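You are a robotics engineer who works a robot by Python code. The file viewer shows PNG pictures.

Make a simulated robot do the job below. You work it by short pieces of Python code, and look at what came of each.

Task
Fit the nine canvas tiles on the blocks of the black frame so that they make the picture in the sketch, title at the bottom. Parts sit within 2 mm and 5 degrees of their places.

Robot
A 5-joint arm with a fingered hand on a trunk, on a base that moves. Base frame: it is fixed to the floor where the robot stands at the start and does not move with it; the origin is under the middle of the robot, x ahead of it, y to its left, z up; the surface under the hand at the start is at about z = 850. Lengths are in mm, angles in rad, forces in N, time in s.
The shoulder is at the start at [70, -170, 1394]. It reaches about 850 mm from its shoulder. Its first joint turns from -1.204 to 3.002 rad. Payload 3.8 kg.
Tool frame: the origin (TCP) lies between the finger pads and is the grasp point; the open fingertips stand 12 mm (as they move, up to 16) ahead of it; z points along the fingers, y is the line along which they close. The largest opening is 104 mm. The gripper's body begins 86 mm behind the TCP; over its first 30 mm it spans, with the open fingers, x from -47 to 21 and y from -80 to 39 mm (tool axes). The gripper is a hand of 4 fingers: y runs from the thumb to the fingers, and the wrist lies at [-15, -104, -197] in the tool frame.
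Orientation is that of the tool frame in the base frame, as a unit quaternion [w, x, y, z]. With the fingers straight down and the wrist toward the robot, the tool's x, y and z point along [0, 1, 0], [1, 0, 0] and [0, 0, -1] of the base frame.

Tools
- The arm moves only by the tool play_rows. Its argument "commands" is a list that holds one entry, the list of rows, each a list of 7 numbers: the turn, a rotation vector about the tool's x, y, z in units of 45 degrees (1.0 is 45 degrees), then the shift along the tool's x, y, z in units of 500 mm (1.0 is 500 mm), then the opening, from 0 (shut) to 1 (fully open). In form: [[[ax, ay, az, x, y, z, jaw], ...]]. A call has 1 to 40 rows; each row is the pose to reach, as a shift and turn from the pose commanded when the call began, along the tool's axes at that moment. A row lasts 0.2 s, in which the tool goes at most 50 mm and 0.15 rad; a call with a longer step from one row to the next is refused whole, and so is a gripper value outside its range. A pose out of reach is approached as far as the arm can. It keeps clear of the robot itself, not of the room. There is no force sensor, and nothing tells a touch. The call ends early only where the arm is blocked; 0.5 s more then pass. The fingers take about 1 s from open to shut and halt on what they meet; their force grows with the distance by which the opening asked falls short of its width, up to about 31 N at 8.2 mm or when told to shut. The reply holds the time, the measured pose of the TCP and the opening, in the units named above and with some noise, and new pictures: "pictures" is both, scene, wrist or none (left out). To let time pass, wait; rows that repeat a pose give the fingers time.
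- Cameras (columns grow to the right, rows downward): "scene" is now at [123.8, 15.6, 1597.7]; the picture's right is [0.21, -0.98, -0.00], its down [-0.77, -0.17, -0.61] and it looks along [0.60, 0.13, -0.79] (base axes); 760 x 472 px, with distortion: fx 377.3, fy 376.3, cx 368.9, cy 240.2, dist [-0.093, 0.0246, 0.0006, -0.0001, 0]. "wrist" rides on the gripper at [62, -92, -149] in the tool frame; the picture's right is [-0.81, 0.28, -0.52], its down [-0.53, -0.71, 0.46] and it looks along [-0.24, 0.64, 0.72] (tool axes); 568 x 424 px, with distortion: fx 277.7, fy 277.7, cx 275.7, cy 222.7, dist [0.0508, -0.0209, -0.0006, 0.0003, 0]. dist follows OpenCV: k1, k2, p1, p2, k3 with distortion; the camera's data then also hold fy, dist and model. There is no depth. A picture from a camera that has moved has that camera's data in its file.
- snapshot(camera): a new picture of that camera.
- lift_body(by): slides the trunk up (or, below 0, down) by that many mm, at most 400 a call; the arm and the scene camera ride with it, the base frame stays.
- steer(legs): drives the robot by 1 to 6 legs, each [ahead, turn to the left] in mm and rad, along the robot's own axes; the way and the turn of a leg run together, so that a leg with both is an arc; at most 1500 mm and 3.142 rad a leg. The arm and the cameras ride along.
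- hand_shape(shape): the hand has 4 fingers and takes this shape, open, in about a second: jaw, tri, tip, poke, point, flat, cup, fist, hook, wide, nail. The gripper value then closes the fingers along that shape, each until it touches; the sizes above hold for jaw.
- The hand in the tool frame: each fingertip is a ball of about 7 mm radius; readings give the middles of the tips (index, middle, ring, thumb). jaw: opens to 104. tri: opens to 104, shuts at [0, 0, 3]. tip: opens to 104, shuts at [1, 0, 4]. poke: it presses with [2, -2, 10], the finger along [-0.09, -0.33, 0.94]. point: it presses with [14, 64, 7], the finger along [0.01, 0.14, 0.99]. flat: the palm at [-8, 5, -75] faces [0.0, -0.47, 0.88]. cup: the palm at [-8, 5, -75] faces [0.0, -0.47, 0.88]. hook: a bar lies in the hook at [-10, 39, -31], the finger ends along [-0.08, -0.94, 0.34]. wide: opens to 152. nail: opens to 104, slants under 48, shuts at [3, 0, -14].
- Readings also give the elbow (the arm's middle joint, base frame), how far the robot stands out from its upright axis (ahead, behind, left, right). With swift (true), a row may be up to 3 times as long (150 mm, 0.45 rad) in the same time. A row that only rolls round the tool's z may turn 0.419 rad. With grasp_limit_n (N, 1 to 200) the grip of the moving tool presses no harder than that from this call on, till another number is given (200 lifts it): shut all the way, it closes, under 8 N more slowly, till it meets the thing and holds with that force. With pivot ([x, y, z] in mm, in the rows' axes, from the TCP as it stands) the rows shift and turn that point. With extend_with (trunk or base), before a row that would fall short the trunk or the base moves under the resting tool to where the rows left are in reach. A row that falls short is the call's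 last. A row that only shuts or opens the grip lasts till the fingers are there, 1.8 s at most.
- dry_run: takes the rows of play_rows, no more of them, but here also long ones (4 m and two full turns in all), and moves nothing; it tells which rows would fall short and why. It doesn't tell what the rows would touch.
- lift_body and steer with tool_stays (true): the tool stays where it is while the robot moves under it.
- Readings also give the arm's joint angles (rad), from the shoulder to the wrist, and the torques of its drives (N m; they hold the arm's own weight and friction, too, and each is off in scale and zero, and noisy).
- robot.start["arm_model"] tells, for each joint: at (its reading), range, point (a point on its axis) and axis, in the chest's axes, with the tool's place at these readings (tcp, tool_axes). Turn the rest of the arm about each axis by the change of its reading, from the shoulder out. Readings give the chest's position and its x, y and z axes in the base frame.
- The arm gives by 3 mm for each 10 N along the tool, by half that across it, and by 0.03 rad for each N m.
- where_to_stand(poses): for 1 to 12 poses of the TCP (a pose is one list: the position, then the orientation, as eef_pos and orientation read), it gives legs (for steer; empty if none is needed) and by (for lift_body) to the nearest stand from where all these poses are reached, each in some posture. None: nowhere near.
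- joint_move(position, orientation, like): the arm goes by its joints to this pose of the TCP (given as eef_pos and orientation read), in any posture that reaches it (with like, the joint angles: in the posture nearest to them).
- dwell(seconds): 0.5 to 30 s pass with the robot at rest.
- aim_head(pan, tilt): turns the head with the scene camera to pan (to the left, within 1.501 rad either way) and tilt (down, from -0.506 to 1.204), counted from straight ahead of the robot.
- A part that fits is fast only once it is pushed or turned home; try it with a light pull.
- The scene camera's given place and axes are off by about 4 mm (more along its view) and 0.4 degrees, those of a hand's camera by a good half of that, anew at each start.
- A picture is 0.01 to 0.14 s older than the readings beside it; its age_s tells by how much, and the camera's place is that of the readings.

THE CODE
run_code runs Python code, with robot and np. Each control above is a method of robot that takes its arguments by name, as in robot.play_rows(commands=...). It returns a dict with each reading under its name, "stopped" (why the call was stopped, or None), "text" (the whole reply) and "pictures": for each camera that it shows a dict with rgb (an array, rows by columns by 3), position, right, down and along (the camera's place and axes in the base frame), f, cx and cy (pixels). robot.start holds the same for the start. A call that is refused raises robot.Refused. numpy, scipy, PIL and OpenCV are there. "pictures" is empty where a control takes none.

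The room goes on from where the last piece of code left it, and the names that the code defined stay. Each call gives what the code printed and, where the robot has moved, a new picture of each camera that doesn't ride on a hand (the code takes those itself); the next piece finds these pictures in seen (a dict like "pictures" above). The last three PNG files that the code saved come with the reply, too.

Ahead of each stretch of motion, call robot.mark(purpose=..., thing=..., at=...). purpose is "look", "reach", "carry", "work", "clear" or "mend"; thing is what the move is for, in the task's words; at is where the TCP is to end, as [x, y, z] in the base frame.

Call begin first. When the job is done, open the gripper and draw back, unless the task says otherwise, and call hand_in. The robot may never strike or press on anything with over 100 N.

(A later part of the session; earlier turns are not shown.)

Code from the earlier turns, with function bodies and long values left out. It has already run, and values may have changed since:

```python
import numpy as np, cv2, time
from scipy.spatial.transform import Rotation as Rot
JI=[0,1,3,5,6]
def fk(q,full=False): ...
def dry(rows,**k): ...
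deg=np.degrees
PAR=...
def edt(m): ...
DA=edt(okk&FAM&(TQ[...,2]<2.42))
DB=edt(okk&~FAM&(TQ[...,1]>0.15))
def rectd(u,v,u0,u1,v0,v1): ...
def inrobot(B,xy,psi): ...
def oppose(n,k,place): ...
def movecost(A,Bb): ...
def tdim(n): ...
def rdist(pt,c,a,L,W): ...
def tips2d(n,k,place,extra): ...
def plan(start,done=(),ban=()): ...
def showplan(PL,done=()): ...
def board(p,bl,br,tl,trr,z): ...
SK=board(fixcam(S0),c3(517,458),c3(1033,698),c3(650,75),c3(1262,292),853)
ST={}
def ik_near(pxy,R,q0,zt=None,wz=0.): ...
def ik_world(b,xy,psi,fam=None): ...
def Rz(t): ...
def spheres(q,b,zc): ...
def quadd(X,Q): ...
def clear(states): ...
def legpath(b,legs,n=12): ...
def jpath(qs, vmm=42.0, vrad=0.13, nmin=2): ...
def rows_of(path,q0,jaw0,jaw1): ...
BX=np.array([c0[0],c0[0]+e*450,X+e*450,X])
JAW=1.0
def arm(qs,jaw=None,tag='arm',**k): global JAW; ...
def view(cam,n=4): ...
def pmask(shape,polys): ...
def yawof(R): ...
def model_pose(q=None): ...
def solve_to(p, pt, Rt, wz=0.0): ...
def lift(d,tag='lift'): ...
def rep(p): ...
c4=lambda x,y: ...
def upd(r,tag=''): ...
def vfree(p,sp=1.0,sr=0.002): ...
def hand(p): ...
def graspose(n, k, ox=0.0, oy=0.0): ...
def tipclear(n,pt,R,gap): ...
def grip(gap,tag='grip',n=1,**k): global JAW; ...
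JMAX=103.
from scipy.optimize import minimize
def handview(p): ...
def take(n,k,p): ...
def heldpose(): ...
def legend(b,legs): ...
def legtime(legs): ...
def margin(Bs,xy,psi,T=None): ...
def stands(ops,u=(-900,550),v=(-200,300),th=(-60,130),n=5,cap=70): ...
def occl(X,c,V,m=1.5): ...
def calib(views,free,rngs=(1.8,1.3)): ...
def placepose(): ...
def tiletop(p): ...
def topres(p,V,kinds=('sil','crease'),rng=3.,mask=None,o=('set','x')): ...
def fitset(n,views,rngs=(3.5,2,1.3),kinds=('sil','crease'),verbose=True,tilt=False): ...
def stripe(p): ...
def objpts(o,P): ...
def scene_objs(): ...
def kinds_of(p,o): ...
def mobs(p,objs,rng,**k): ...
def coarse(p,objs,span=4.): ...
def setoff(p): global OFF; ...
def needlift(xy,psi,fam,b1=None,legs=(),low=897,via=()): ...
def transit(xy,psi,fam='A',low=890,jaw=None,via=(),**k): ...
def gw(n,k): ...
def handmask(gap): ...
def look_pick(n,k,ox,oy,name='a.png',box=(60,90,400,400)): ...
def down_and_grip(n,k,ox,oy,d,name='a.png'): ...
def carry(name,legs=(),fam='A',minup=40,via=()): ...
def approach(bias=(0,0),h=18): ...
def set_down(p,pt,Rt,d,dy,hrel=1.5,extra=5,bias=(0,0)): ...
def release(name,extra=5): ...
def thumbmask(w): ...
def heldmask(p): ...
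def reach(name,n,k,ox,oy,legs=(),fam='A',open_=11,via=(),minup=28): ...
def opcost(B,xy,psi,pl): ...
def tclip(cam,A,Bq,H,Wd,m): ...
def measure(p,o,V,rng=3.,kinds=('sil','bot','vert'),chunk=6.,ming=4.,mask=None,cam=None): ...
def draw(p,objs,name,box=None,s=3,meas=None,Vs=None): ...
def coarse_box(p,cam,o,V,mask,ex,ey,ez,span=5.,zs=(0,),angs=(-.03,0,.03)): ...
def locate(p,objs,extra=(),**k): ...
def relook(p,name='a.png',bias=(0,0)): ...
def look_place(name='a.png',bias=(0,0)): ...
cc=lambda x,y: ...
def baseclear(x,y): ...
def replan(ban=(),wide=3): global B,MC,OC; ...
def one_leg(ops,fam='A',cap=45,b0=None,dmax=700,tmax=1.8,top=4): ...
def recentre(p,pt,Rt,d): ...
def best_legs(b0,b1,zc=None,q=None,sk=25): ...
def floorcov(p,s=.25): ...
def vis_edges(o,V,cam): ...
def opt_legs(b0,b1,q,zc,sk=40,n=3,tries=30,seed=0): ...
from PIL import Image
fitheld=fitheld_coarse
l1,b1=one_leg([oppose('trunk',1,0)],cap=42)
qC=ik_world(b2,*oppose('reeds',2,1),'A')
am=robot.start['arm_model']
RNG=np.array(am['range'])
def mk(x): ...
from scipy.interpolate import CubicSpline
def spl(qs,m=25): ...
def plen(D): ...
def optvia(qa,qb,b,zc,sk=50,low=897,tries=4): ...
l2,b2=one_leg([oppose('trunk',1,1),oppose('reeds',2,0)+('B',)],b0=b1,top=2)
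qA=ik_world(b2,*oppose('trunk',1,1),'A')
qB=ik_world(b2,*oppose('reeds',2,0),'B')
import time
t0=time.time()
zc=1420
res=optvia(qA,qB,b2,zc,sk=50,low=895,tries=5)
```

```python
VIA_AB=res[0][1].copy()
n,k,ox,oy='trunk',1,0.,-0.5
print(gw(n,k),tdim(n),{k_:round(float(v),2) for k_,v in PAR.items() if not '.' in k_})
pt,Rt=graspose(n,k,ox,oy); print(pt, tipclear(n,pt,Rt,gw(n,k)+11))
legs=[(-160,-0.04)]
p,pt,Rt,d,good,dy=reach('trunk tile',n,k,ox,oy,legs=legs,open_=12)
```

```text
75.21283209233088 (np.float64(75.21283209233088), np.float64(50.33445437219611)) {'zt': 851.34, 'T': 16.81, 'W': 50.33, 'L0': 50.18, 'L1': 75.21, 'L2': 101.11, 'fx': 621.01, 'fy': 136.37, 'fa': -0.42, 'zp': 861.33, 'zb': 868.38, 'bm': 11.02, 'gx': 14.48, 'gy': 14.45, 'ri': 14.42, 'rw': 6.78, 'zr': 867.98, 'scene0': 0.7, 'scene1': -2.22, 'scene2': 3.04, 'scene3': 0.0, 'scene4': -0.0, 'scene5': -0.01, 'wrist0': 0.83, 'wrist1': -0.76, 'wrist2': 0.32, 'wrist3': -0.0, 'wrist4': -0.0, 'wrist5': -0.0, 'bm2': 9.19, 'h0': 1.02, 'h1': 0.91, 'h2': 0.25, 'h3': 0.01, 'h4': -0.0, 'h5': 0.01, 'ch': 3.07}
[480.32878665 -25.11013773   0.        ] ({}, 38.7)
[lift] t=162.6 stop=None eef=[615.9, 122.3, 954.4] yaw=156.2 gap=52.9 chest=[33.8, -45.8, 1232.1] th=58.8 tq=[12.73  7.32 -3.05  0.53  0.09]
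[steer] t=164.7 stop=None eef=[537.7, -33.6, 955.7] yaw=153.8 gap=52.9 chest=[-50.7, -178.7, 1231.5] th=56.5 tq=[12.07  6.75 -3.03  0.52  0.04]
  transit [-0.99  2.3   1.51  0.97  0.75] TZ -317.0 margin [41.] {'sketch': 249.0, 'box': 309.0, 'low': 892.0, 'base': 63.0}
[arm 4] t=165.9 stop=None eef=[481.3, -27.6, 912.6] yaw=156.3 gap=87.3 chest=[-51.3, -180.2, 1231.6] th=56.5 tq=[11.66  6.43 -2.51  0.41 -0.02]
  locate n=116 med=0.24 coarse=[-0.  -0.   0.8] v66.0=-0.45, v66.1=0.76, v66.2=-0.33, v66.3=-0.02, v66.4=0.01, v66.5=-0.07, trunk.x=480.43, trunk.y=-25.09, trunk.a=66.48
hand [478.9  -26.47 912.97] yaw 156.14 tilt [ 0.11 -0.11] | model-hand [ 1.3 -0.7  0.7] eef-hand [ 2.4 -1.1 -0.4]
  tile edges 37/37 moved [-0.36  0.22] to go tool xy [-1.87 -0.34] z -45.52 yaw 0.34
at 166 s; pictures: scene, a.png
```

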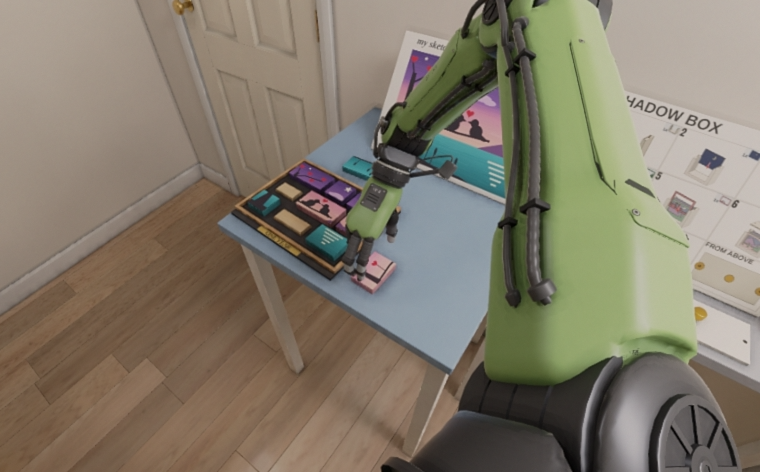

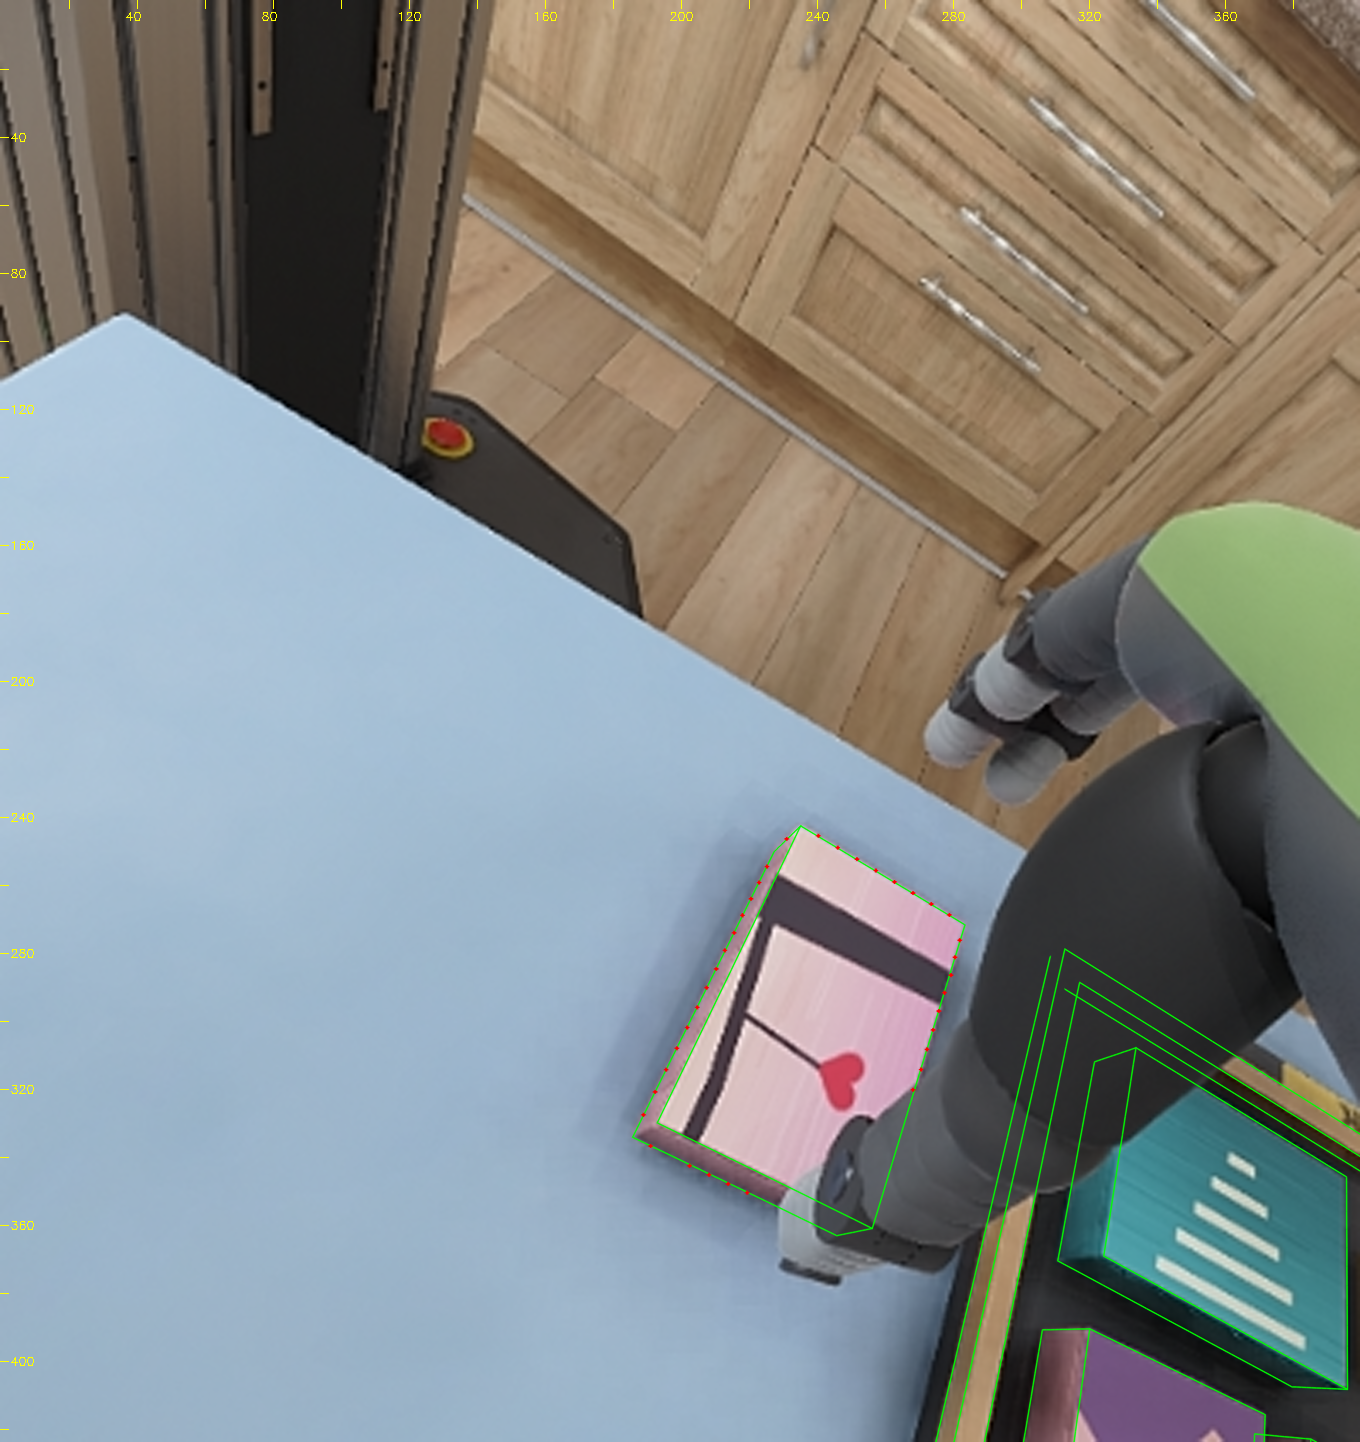

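```python
d[2]+=.3
p=down_and_grip(n,k,ox,oy,d)
if p is not None:
    p2=view('wrist'); fitheld(p2,name='b.png')
```

```text
[lift] t=167.0 stop=None eef=[480.1, -28.0, 868.7] yaw=156.3 gap=88.1 chest=[-50.9, -180.2, 1185.3] th=56.5 tq=[11.3   5.44 -2.15  0.38  0.02]
  locate n=90 med=0.22 coarse=[ 0.8 -0.8  0.8] v67.0=0.36, v67.1=-0.80, v67.2=0.61, v67.3=0.01, v67.4=-0.01, v67.5=-0.08, trunk.x=480.26, trunk.y=-25.37, trunk.a=66.48
hand [478.96 -26.47 869.06] yaw 156.2 tilt [-0.22  0.01] | model-hand [1.6 0.  0.7] eef-hand [ 1.1 -1.5 -0.4]
  tile edges 24/24 moved [-0.17 -0.28] to go tool xy [-1.52 -0.25] z -1.6 yaw 0.28
[grip] t=168.3 stop=None eef=[480.5, -28.0, 867.7] yaw=156.3 gap=70.4 chest=[-50.8, -180.2, 1185.4] th=56.5 tq=[11.83  6.36 -2.08  0.49  0.03]
   tips [[7.8, 42.4, 4.5], [-9.7, 41.7, 4.2], [-25.2, -7.3, -60.2], [0.5, -42.7, 2.7]]
  coarse held jump [-0.6  1.4  0.   0. ]
  held n=68 med=0.10 out=2 p=[-2.05  0.2   0.57] rot=[-0.07 -0.17  0.13]
at 168 s; pictures: scene, a.png, b.png
```

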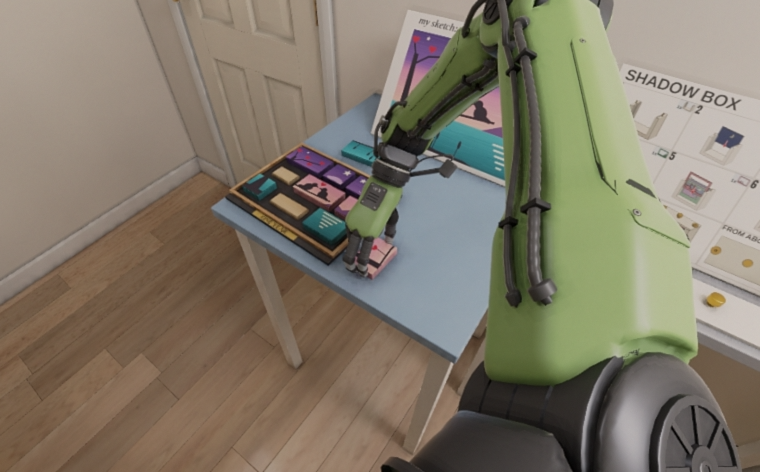

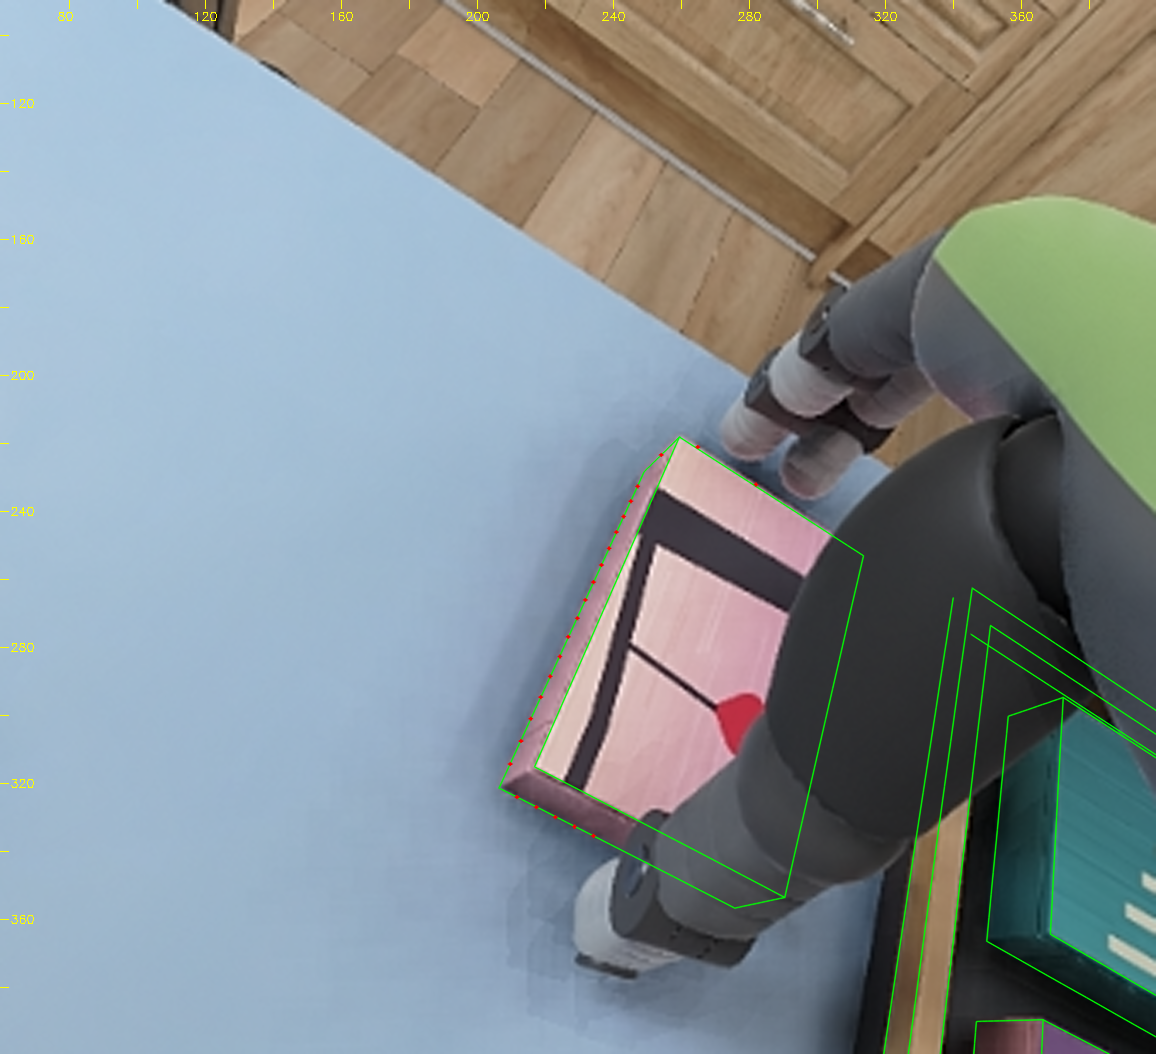

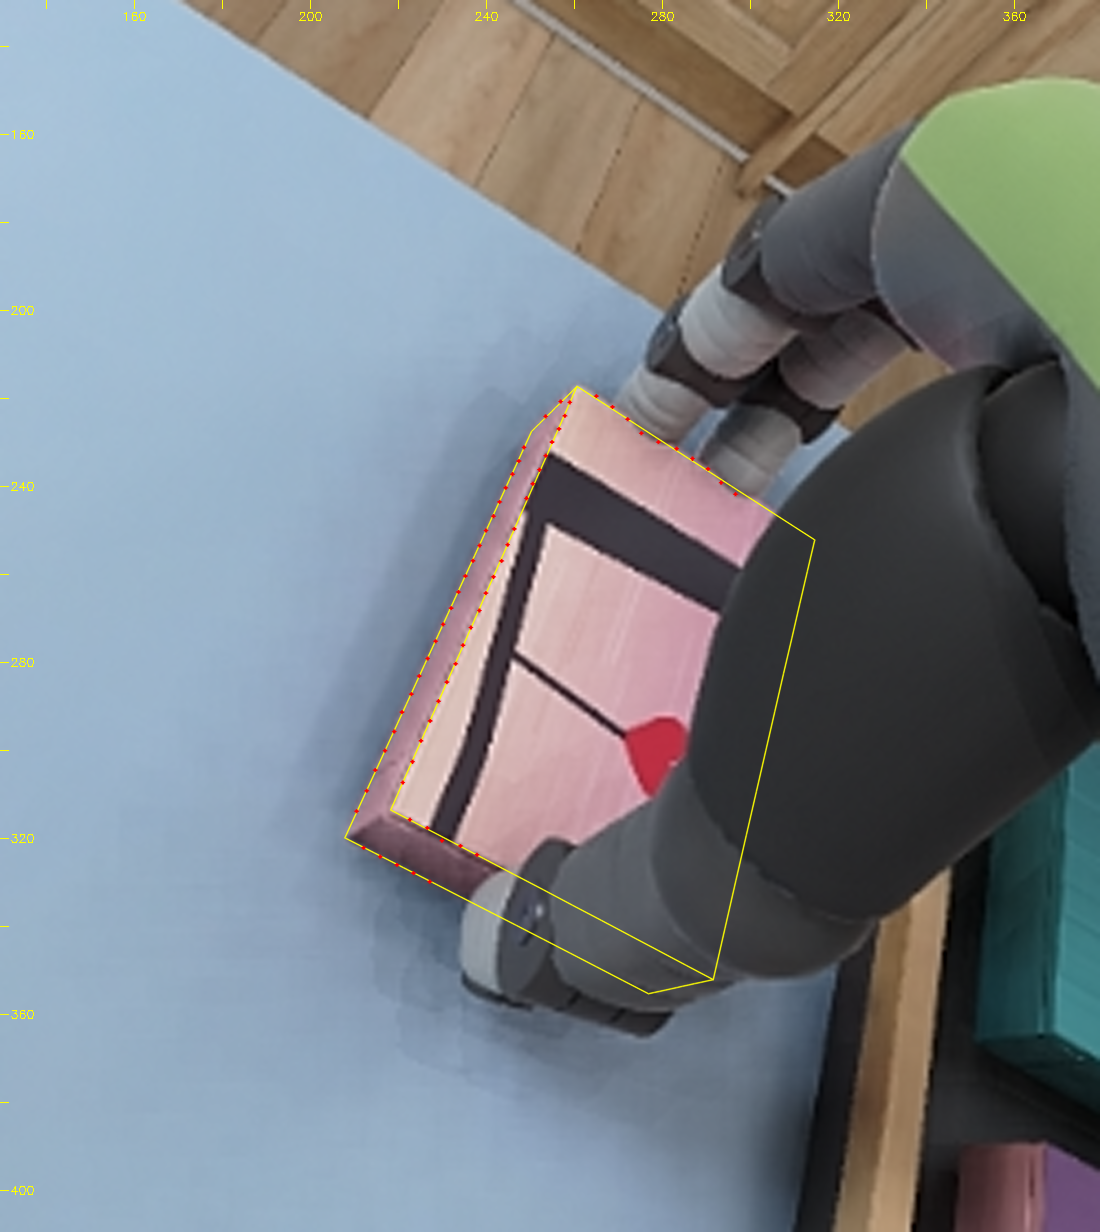

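```python
l2,b2=one_leg([oppose('trunk',1,1),oppose('reeds',2,0)+('B',),oppose('reeds',2,1)],top=4)
for L in ([(100,.22)],[(110,.2)],[(120,.16)],[(120,.1)]):
    b_=legend(ST['b'],L); print(L)
    for o_,f_ in((oppose('trunk',1,1),'A'),(oppose('reeds',2,0),'B'),(oppose('reeds',2,1),'A')):
        q_=ik_world(b_,*o_,f_)
        if q_ is None: print('   none'); continue
        z_=fk(q_)[0][2]; print('   ',q_[JI].round(2),z_.round(0),margin(b_[None],*o_,DA if f_=='A' else DB).round(0),{k_:float(v) for k_,v in clear([(q_,b_,868-z_)]).items()})
```

```text
leg (100,0.22) -> u,v,th=(87,28,69) margins [74. 29. 28.]
  leg (100,0.24) -> u,v,th=(87,27,70) margins [76. 27. 34.]
  leg (90,0.26) -> u,v,th=(97,26,71) margins [76. 27. 31.]
  leg (110,0.20) -> u,v,th=(77,31,68) margins [77. 26. 30.]
[(100, 0.22)]
    [-0.94  2.12  1.43  0.1   2.16] -321.0 [74.] {'sketch': 208.0, 'box': 445.0, 'low': 846.0, 'base': 33.0}
    [ 0.58  0.72  0.37 -0.8   1.16] -525.0 [29.] {'sketch': 35.0, 'box': 389.0, 'low': 846.0, 'base': 33.0}
    [-0.94  2.21  1.21  1.2   0.9 ] -264.0 [28.] {'sketch': 245.0, 'box': 452.0, 'low': 846.0, 'base': 33.0}
[(110, 0.2)]
    [-0.94  2.13  1.47  0.08  2.15] -321.0 [77.] {'sketch': 208.0, 'box': 444.0, 'low': 846.0, 'base': 30.0}
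    [ 0.54  0.71  0.43 -0.81  1.17] -532.0 [26.] {'sketch': 35.0, 'box': 389.0, 'low': 846.0, 'base': 30.0}
    [-0.94  2.22  1.25  1.17  0.9 ] -269.0 [30.] {'sketch': 245.0, 'box': 452.0, 'low': 846.0, 'base': 30.0}
[(120, 0.16)]
    [-0.92  2.17  1.51  0.06  2.17] -313.0 [78.] {'sketch': 208.0, 'box': 442.0, 'low': 846.0, 'base': 26.0}
    [ 0.49  0.68  0.56 -0.89  1.18] -530.0 [26.] {'sketch': 35.0, 'box': 389.0, 'low': 846.0, 'base': 26.0}
    [-0.91  2.26  1.3   1.16  0.91] -255.0 [29.] {'sketch': 245.0, 'box': 449.0, 'low': 846.0, 'base': 26.0}
[(120, 0.1)]
    [-0.89  2.29  1.53  0.1   2.23] -282.0 [58.] {'sketch': 208.0, 'box': 441.0, 'low': 846.0, 'base': 23.0}
    [ 0.47  0.66  0.79 -1.06  1.15] -495.0 [45.] {'sketch': 35.0, 'box': 389.0, 'low': 846.0, 'base': 23.0}
   none
at 168 s; pictures: none, as the robot has not moved
```

```python
OFF=np.array([1.3,-0.3])
carry('trunk tile',[(110,.2)])
p,pt,Rt,d,dy,ok=approach(bias=(0,.5),h=22); print(ok)
```

```text
[lift] t=169.7 stop=None eef=[480.6, -27.2, 937.1] yaw=156.3 gap=73.1 chest=[-50.0, -179.9, 1253.0] th=56.5 tq=[12.43  6.43 -2.32  0.58  0.08]
[steer] t=171.5 stop=None eef=[490.5, 172.5, 937.6] yaw=168.3 gap=71.7 chest=[0.1, -83.6, 1254.5] th=67.9 tq=[ 1.268e+01  6.040e+00 -2.110e+00  4.000e-01  1.000e-02]
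  transit [-0.94  2.13  1.47  0.08  2.16] TZ -321.0 margin [76.] {'sketch': 219.0, 'box': 468.0, 'low': 897.0, 'base': 30.0}
[arm 16] t=175.2 stop=None eef=[657.5, 220.4, 932.3] yaw=66.0 gap=69.6 chest=[0.5, -82.1, 1254.1] th=67.9 tq=[11.16  8.46 -2.92 -0.3   0.1 ]
  held n=67 med=0.11 out=5 p=[-2.05 -0.51  0.78] rot=[-0.14 -0.42 -0.04]
  locate n=303 med=0.13 coarse=[-1.6 -2.4 -0.8] v69.0=-1.59, v69.1=-1.81, v69.2=-0.88, v69.3=-0.12, v69.4=0.05, v69.5=0.04
hand [655.54 219.31 931.95] yaw 66.09 tilt [-0.04 -0.01] | model-hand [1.4 1.4 0.8] eef-hand [2.  1.1 0.4]
  to go tool xy [0.01 1.34] z -53.02 yaw -0.37
[lift] t=176.3 stop=None eef=[657.1, 219.7, 902.4] yaw=66.0 gap=69.7 chest=[0.1, -83.1, 1224.6] th=67.9 tq=[10.49  7.66 -2.2  -0.53 -0.02]
  held n=68 med=0.07 out=1 p=[-1.95 -0.79  0.65] rot=[-0.11 -0.06 -0.27]
  locate n=335 med=0.14 coarse=[-0.  -2.4  0.8] v70.0=0.05, v70.1=-1.63, v70.2=0.87, v70.3=-0.13, v70.4=-0.03, v70.5=0.08
hand [655.33 219.4  901.39] yaw 66.02 tilt [ 0.11 -0.15] | model-hand [1.3 0.5 1.8] eef-hand [1.8 0.3 1. ]
  to go tool xy [-0.38  1.64] z -22.59 yaw -0.53
True
at 176 s; pictures: scene, a.png
```

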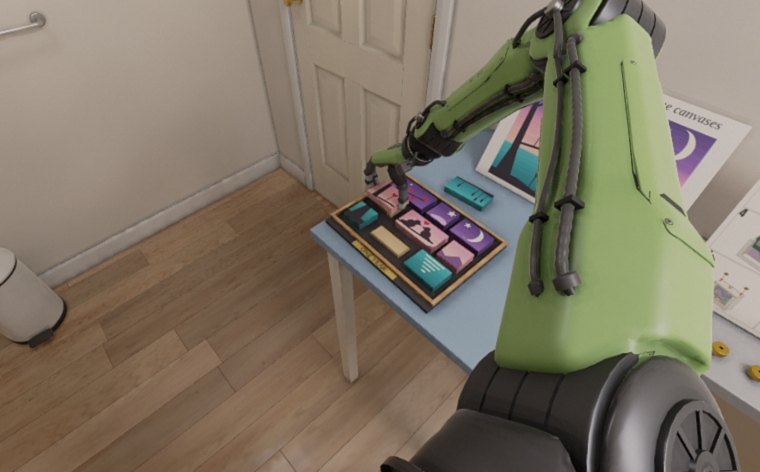

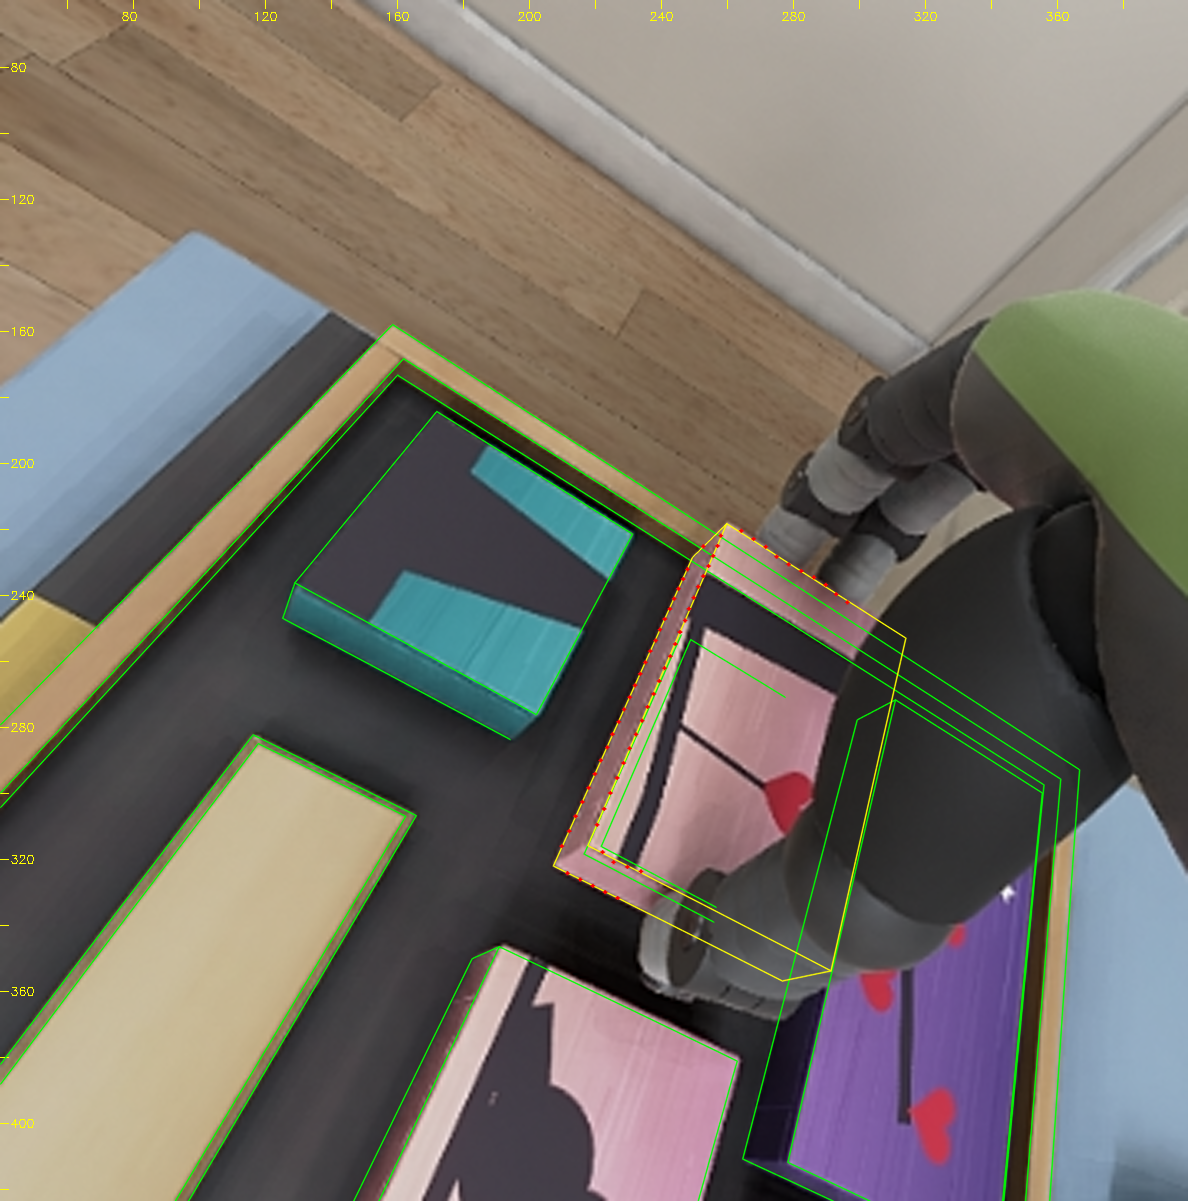

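```python
p,pt,Rt,d,dy,ok=set_down(p,pt,Rt,d,dy,hrel=4.4,bias=(0,.5)); print(ok)
```

```text
[arm 2] t=177.2 stop=None eef=[658.1, 220.7, 902.6] yaw=65.5 gap=71.6 chest=[0.5, -83.0, 1224.5] th=67.9 tq=[ 1.162e+01  7.180e+00 -3.140e+00 -2.900e-01 -1.000e-02]
[lift] t=178.1 stop=None eef=[658.5, 221.5, 882.6] yaw=65.5 gap=70.8 chest=[-0.3, -83.1, 1203.3] th=67.9 tq=[11.62  7.24 -2.66 -0.41 -0.04]
  held n=69 med=0.08 out=3 p=[-2.1  -0.66  0.68] rot=[-0.12 -0.1  -0.1 ]
  locate n=351 med=0.14 coarse=[-0.  -1.6 -0. ] v71.0=0.18, v71.1=-1.12, v71.2=0.30, v71.3=-0.12, v71.4=-0.03, v71.5=0.09
hand [656.14 220.99 883.01] yaw 65.54 tilt [ 0.02 -0.12] | model-hand [ 0.7  0.6 -0.4] eef-hand [ 2.4  0.5 -0.4]
  to go tool xy [-0.13 -0.29] z -4.18 yaw 0.13
   tile du,dv,dz -0.8 -0.15 4.19
True
at 178 s; pictures: scene, b.png
```

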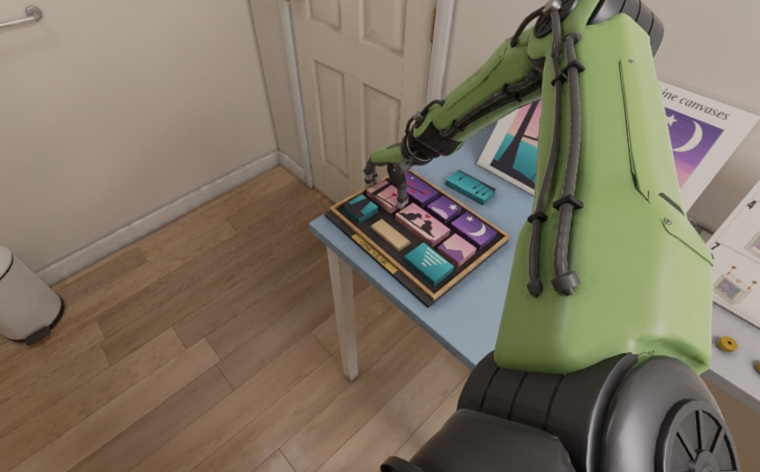

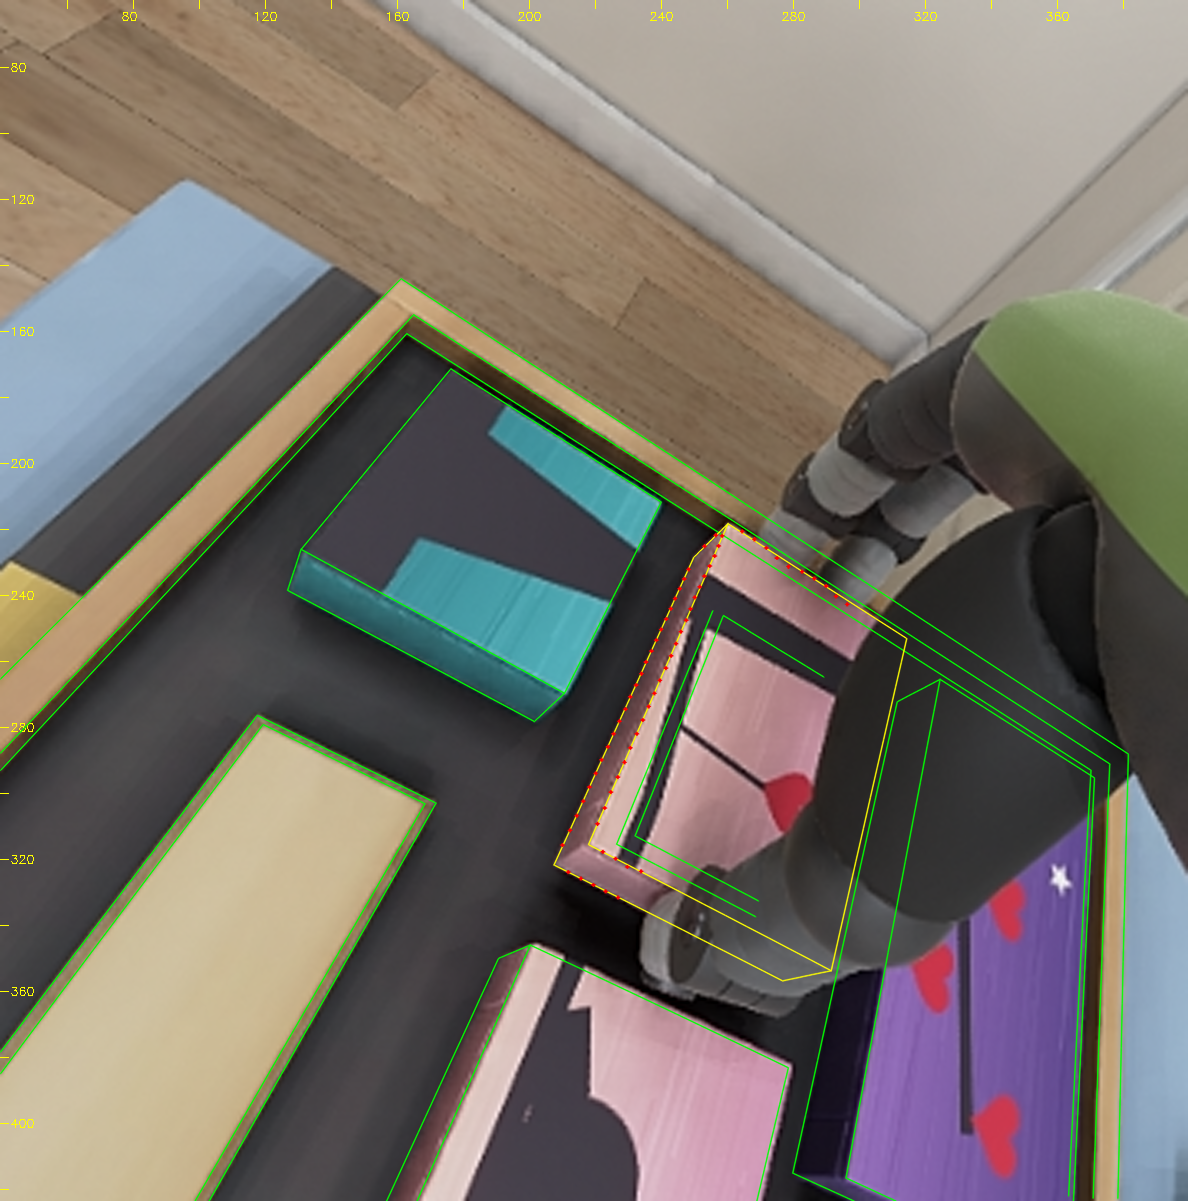

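```python
p=release('trunk tile',extra=2); VF=[p]
```

```text
[open] t=179.1 stop=None eef=[658.7, 221.6, 882.3] yaw=65.5 gap=76.2 chest=[0.1, -82.9, 1203.3] th=67.9 tq=[11.34  8.24 -2.83 -0.32  0.04]
   tips [[9.6, 45.6, 3.9], [-9.4, 45.3, 4.1], [-25.0, -3.7, -65.5], [0.9, -46.5, 3.0]]
  locate n=357 med=0.13 coarse=[-0.  -1.6 -0. ] v72.0=0.12, v72.1=-1.17, v72.2=0.37, v72.3=-0.10, v72.4=-0.03, v72.5=0.09
  set n=70 med=0.06 trunk.du=-0.44±0.18, trunk.dv=-0.67±0.097, trunk.dz=-0.68±0.35, trunk.da=0.04±0.0026
at 179 s; pictures: scene, c.png
```

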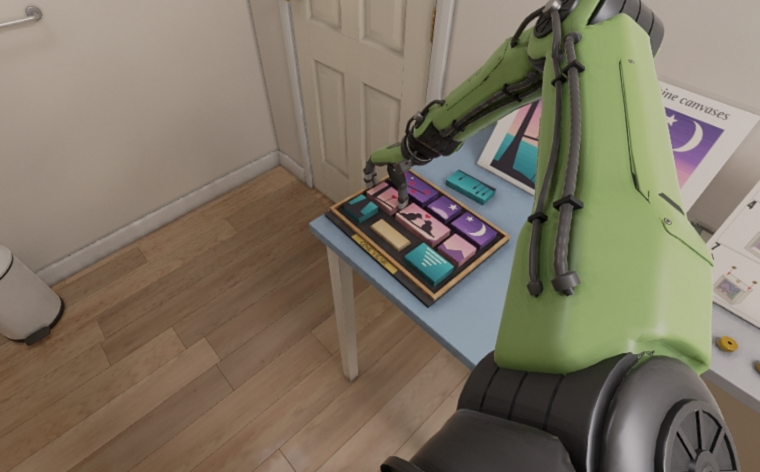

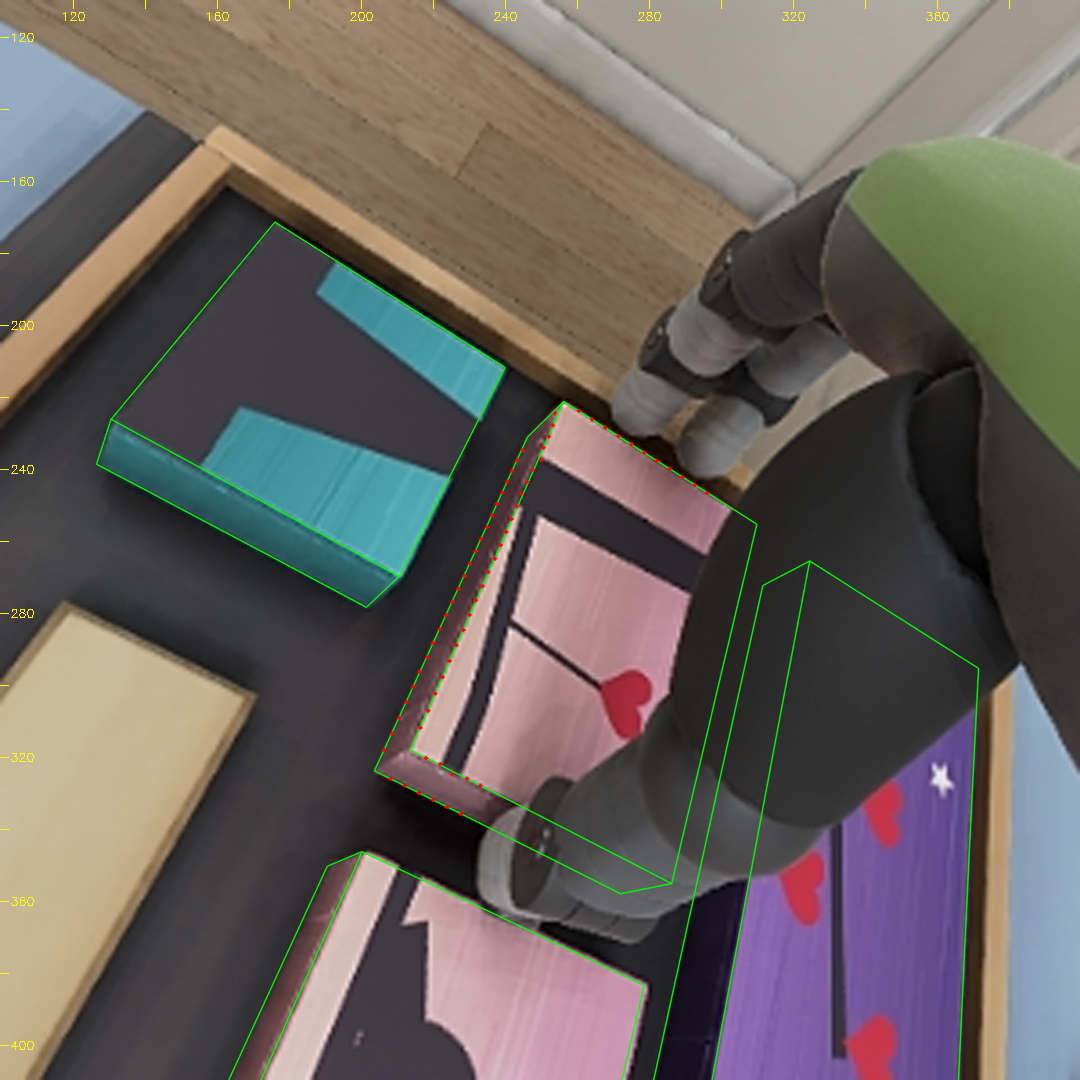

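```python
n,k,ox,oy='reeds',2,1.,-0.5
pt,Rt=graspose(n,k,ox,oy); print(pt,deg(yawof(Rt)),tipclear(n,pt,Rt,62),tdim(n))
b=ST['b']; OFF=np.array([1.,0.5])
qB=ik_world(b,pt[:2]+OFF,yawof(Rt),'B'); qC=ik_world(b,*oppose('reeds',2,1),'A')
print(qB[JI].round(2),fk(qB)[0].round(0),margin(b[None],pt[:2],yawof(Rt),DB),qC[JI].round(2),margin(b[None],*oppose('reeds',2,1),DA))
zc=922-fk(qB)[0][2]; print(zc,ST['pc'][2])
res=optvia(ST['q'],qB,b,zc,sk=50,low=896,tries=3)
for c_,x_ in res: print(round(c_,1),x_.round(2))
via=mk(res[0][1]); path=jpath([ST['q'],via,qB])
for q_ in path[::2]:
    pp,RR,pts,_=fk(q_,True); print('  ',pp.round(0),'tilt',deg(np.arccos(-RR[2,2])).round(0),'elbow',pts[2].round(0),q_[JI].round(2),{k_:float(v) for k_,v in clear([(q_,b,zc)]).items()})
r=dry(rows_of(path,ST['q'],JAW,62/JMAX)); print(r['text'])
res2=optvia(qB,qC,b,zc,sk=50,low=896,tries=3)
for c_,x_ in res2: print(round(c_,1),x_.round(2))
path2=jpath([qB,mk(res2[0][1]),qC])
r=dry(rows_of(path+path2,ST['q'],JAW,62/JMAX)); print(len(path),len(path2),r['text'])
```

```text
[783.04891083  67.5197647    0.        ] -18.21634525401765 ({}, 18.7) (np.float64(101.1082493590423), np.float64(50.33445437219611))
[ 0.55  0.71  0.41 -0.81  1.17] [ 435. -670. -531.] [25.39831365] [-0.94  2.22  1.25  1.17  0.9 ] [29.70627551]
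1453.2052397602563 1203.3
12.4 [-0.31  0.93  1.48 -0.63  1.37]
12.4 [-0.32  0.93  1.48 -0.63  1.37]
12.4 [-0.33  0.94  1.46 -0.61  1.39]
   [ 522. -508. -323.] tilt 2.0 elbow [ 219. -466.   77.] [-0.92  2.08  1.48  0.04  2.13] {'sketch': 298.0, 'box': 527.0, 'low': 1108.0, 'base': 30.0}
   [ 480. -558. -345.] tilt 10.0 elbow [ 140. -502.   27.] [-0.8   1.78  1.53 -0.13  1.94] {'sketch': 241.0, 'box': 449.0, 'low': 1083.0, 'base': 30.0}
   [ 434. -582. -394.] tilt 16.0 elbow [  61. -504.  -61.] [-0.64  1.41  1.57 -0.34  1.7 ] {'sketch': 199.0, 'box': 391.0, 'low': 1030.0, 'base': 30.0}
   [ 414. -578. -456.] tilt 17.0 elbow [  28. -465. -165.] [-0.43  1.06  1.54 -0.55  1.46] {'sketch': 177.0, 'box': 379.0, 'low': 967.0, 'base': 30.0}
   [ 428. -584. -508.] tilt 14.0 elbow [  62. -416. -235.] [-0.16  0.81  1.34 -0.7   1.29] {'sketch': 144.0, 'box': 395.0, 'low': 918.0, 'base': 30.0}
   [ 446. -622. -531.] tilt 9.0 elbow [ 132. -393. -249.] [ 0.13  0.72  1.01 -0.77  1.21] {'sketch': 98.0, 'box': 416.0, 'low': 898.0, 'base': 30.0}
   [ 444. -660. -533.] tilt 4.0 elbow [ 197. -389. -227.] [ 0.4   0.7   0.64 -0.8   1.18] {'sketch': 65.0, 'box': 403.0, 'low': 897.0, 'base': 30.0}
   [ 435. -670. -531.] tilt 0.0 elbow [ 230. -390. -204.] [ 0.55  0.71  0.41 -0.81  1.17] {'sketch': 58.0, 'box': 393.0, 'low': 900.0, 'base': 30.0}
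every row is in reach
fingertips at the last pose, as now bent (base frame): [[830.0, 62.0, 668.0], [824.0, 45.0, 668.0], [773.0, 45.0, 737.0], [740.0, 83.0, 669.0]]
23.7 [-0.66  0.99  1.89 -0.54  1.07]
23.8 [-0.65  1.05  1.73 -0.45  1.15]
15 26 REF the rows must be a list of 1 to 40 entries
at 179 s; pictures: scene
```

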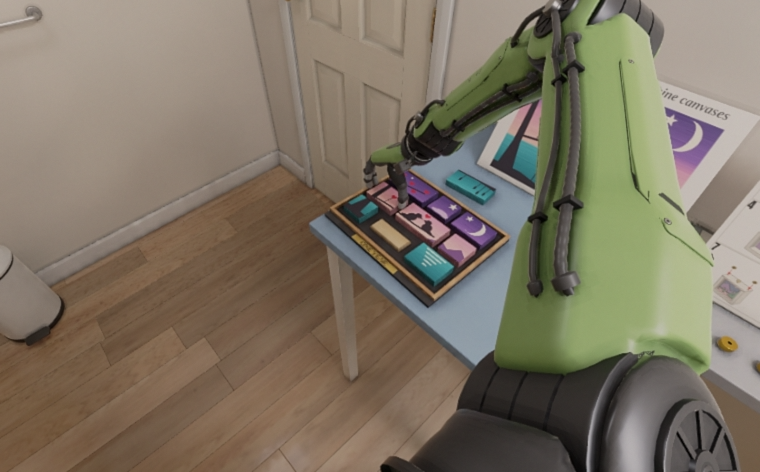

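```python
pp=path[1::2]+[path[-1]]+path2
r=dry(rows_of(pp,ST['q'],JAW,62/JMAX)); print(len(pp),r['text'])
for q_ in path2[::3]:
    p_,RR,pts,_=fk(q_,True); print('  ',p_.round(0),'tilt',deg(np.arccos(-RR[2,2])).round(0),'elbow',pts[2].round(0),q_[JI].round(2),{k_:float(v) for k_,v in clear([(q_,b,zc)]).items()})
print(ST['trunk travel left (down, up)'])
```

```text
34 would fall short: row 3, 4, 5, 6, 7, 8, 9, 10, 11, 12, 13, 14, 15, 16, 17 (row 3: the arm can't take that pose from this posture; short by 57.0 mm and 0.209 rad; another posture of the arm reaches the last pose; with extend_with the robot looks for a place from which the rows are in reach)
fingertips at the last pose, as now bent (base frame): [[523.0, 183.0, 931.0], [530.0, 200.0, 931.0], [582.0, 194.0, 1000.0], [611.0, 154.0, 931.0]]
   [ 435. -670. -532.] tilt 1.0 elbow [ 219. -390. -212.] [ 0.5   0.71  0.49 -0.81  1.17] {'sketch': 59.0, 'box': 393.0, 'low': 899.0, 'base': 30.0}
   [ 430. -625. -533.] tilt 8.0 elbow [ 128. -395. -249.] [ 0.11  0.73  1.02 -0.83  1.15] {'sketch': 95.0, 'box': 400.0, 'low': 896.0, 'base': 30.0}
   [ 401. -533. -523.] tilt 10.0 elbow [  37. -409. -240.] [-0.26  0.78  1.5  -0.79  1.12] {'sketch': 183.0, 'box': 404.0, 'low': 905.0, 'base': 30.0}
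   [ 365. -449. -499.] tilt 10.0 elbow [ -16. -436. -194.] [-0.55  0.9   1.82 -0.64  1.09] {'sketch': 269.0, 'box': 405.0, 'low': 929.0, 'base': 30.0}
   [ 347. -403. -476.] tilt 10.0 elbow [ -13. -471. -134.] [-0.74  1.1   1.92 -0.39  1.05] {'sketch': 318.0, 'box': 403.0, 'low': 953.0, 'base': 30.0}
   [ 349. -395. -454.] tilt 10.0 elbow [  31. -500.  -73.] [-0.85  1.34  1.86 -0.06  1.02] {'sketch': 337.0, 'box': 403.0, 'low': 974.0, 'base': 30.0}
   [ 368. -409. -421.] tilt 8.0 elbow [  99. -508.  -14.] [-0.9   1.61  1.71  0.32  0.98] {'sketch': 348.0, 'box': 415.0, 'low': 1006.0, 'base': 30.0}
   [ 403. -428. -363.] tilt 6.0 elbow [ 175. -491.   42.] [-0.93  1.9   1.5   0.73  0.94] {'sketch': 349.0, 'box': 464.0, 'low': 1065.0, 'base': 30.0}
   [ 445. -431. -282.] tilt 1.0 elbow [ 244. -448.   90.] [-0.94  2.18  1.28  1.12  0.9 ] {'sketch': 389.0, 'box': 534.0, 'low': 1148.0, 'base': 30.0}
[-656.0, 284.0]
at 179 s; pictures: scene
```

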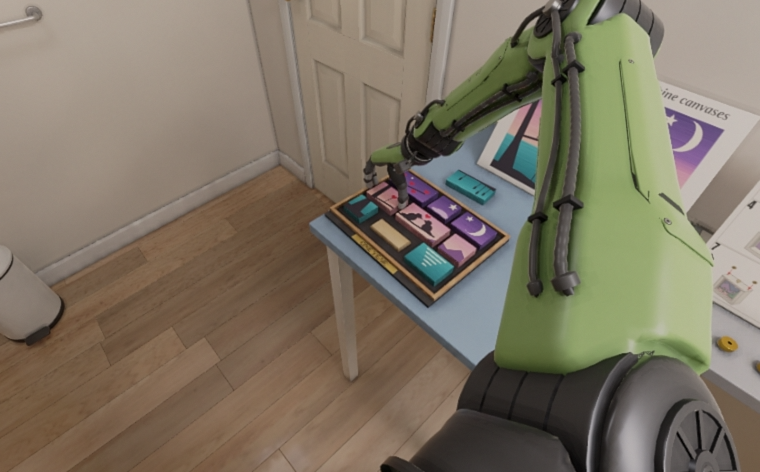

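```python
def smin(q):
    p_,R_,pts,axs=fk(q,True); J=np.vstack([np.cross(axs,p_-pts).T/300,axs.T]); return np.linalg.svd(J)[1][-1]
print([round(smin(q_),3) for q_ in path]); print([round(smin(q_),3) for q_ in path2])
pp=path+path2[1:]
r=dry(rows_of(pp,ST['q'],JAW,62/JMAX)); print(len(pp),r['text'])
for vm,vr in((30,.1),(20,.07)):
    pp=jpath([ST['q'],via,qB],vmm=vm,vrad=vr); r=dry(rows_of(pp,ST['q'],JAW,62/JMAX)); print(len(pp),r['text'][:200])
for i in range(2,15):
    r=dry(rows_of([path[j] for j in range(15) if j!=i-1],ST['q'],JAW,62/JMAX)); print(i,r['text'][:100].split('\n')[0])
```

```text
[np.float64(0.368), np.float64(0.356), np.float64(0.322), np.float64(0.279), np.float64(0.253), np.float64(0.259), np.float64(0.298), np.float64(0.346), np.float64(0.364), np.float64(0.341), np.float64(0.293), np.float64(0.235), np.float64(0.179), np.float64(0.146), np.float64(0.135)]
[np.float64(0.147), np.float64(0.184), np.float64(0.24), np.float64(0.296), np.float64(0.345), np.float64(0.38), np.float64(0.393), np.float64(0.378), np.float64(0.35), np.float64(0.324), np.float64(0.308), np.float64(0.308), np.float64(0.322), np.float64(0.347), np.float64(0.379), np.float64(0.415), np.float64(0.417), np.float64(0.425), np.float64(0.436), np.float64(0.452), np.float64(0.471), np.float64(0.489), np.float64(0.505), np.float64(0.512), np.float64(0.507), np.float64(0.501)]
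40 every row is in reach
fingertips at the last pose, as now bent (base frame): [[523.0, 183.0, 931.0], [530.0, 200.0, 931.0], [582.0, 194.0, 1000.0], [611.0, 154.0, 931.0]]
18 every row is in reach
fingertips at the last pose, as now bent (base frame): [[830.0, 62.0, 668.0], [824.0, 45.0, 668.0], [773.0, 45.0, 737.0], [740.0, 83.0, 669.0]]
26 every row is in reach
fingertips at the last pose, as now bent (base frame): [[830.0, 62.0, 668.0], [824.0, 45.0, 668.0], [773.0, 45.0, 737.0], [740.0, 83.0, 669.0]]
2 every row is in reach
3 every row is in reach
4 every row is in reach
5 would fall short: row 5, 6, 7, 8, 9, 10, 11, 12, 13, 14 (row 5: the arm can't take that pose from th
6 would fall short: row 6, 7, 8, 9, 10, 11, 12, 13, 14 (row 6: the arm can't take that pose from this 
7 every row is in reach
8 every row is in reach
9 every row is in reach
10 every row is in reach
11 every row is in reach
12 every row is in reach
13 every row is in reach
14 every row is in reach
at 179 s; pictures: scene
```

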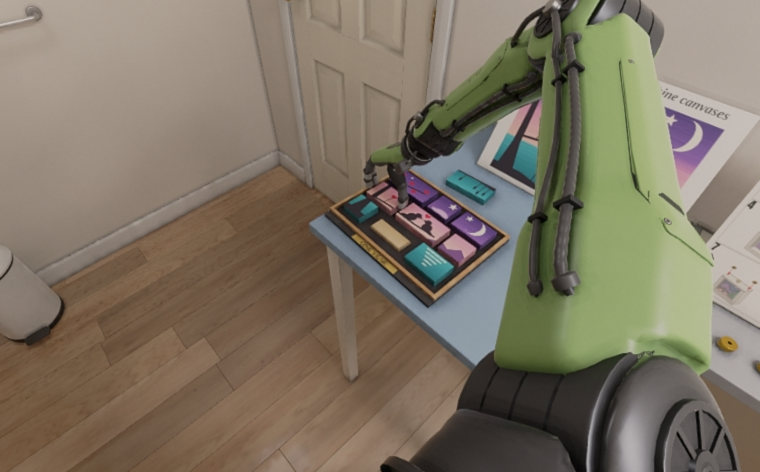

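```python
robot.mark(purpose='reach',thing='reeds tile',at=[float(pt[0]),float(pt[1]),868.])
lift(zc-ST['pc'][2])
pA=view('wrist'); sA=view('scene'); Image.fromarray(np.clip(pA['rgb'],0,255).astype(np.uint8)).resize((1136,848),Image.BICUBIC).save('c.png')
qB=ik_world(ST['b'],pt[:2]+OFF,yawof(Rt),'B'); path=jpath([ST['q'],via,qB],vmm=32,vrad=.105)
c=clear([(q_,ST['b'],ST['pc'][2]) for q_ in path]); print(c,qB[JI].round(2))
assert c['sketch']>40 and c['low']>888
arm([via,qB],jaw=63/JMAX,vmm=32,vrad=.105); print(ST['q'][JI].round(3),qB[JI].round(3))
p,pt,Rt,d,good,dy=look_pick(n,k,ox,oy,box=(0,0,400,424))
```

```text
[lift] t=182.3 stop=None eef=[658.4, 221.9, 1133.0] yaw=65.3 gap=76.2 chest=[0.9, -83.1, 1454.7] th=67.9 tq=[10.47  7.9  -3.25 -0.26  0.03]
{'sketch': np.float64(59.0), 'box': np.float64(378.0), 'low': np.float64(897.0), 'base': 30.0} [ 0.55  0.71  0.42 -0.81  1.17]
[arm 18] t=186.6 stop=None eef=[784.3, 68.9, 920.9] yaw=-18.1 gap=63.3 chest=[1.0, -83.8, 1453.5] th=67.9 tq=[ 9.86 11.74  4.56  0.16  0.06]
[ 0.555  0.707  0.408 -0.805  1.166] [ 0.548  0.707  0.419 -0.81   1.172]
  locate n=145 med=0.20 coarse=[-0.   0.8  3.2] v75.0=-0.25, v75.1=0.57, v75.2=2.09, v75.3=0.01, v75.4=-0.07, v75.5=0.08, reeds.x=783.31, reeds.y=67.81, reeds.a=162.21
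hand [781.74  69.55 922.59] yaw -18.01 tilt [-0.05 -0.04] | model-hand [ 2.8 -2.  -1. ] eef-hand [ 2.6 -0.6 -1.7]
  tile edges 32/34 moved [ 0.42 -0.82] to go tool xy [-2.16  2.54] z -55.14 yaw 0.21
at 187 s; pictures: scene, c.png, a.png
```

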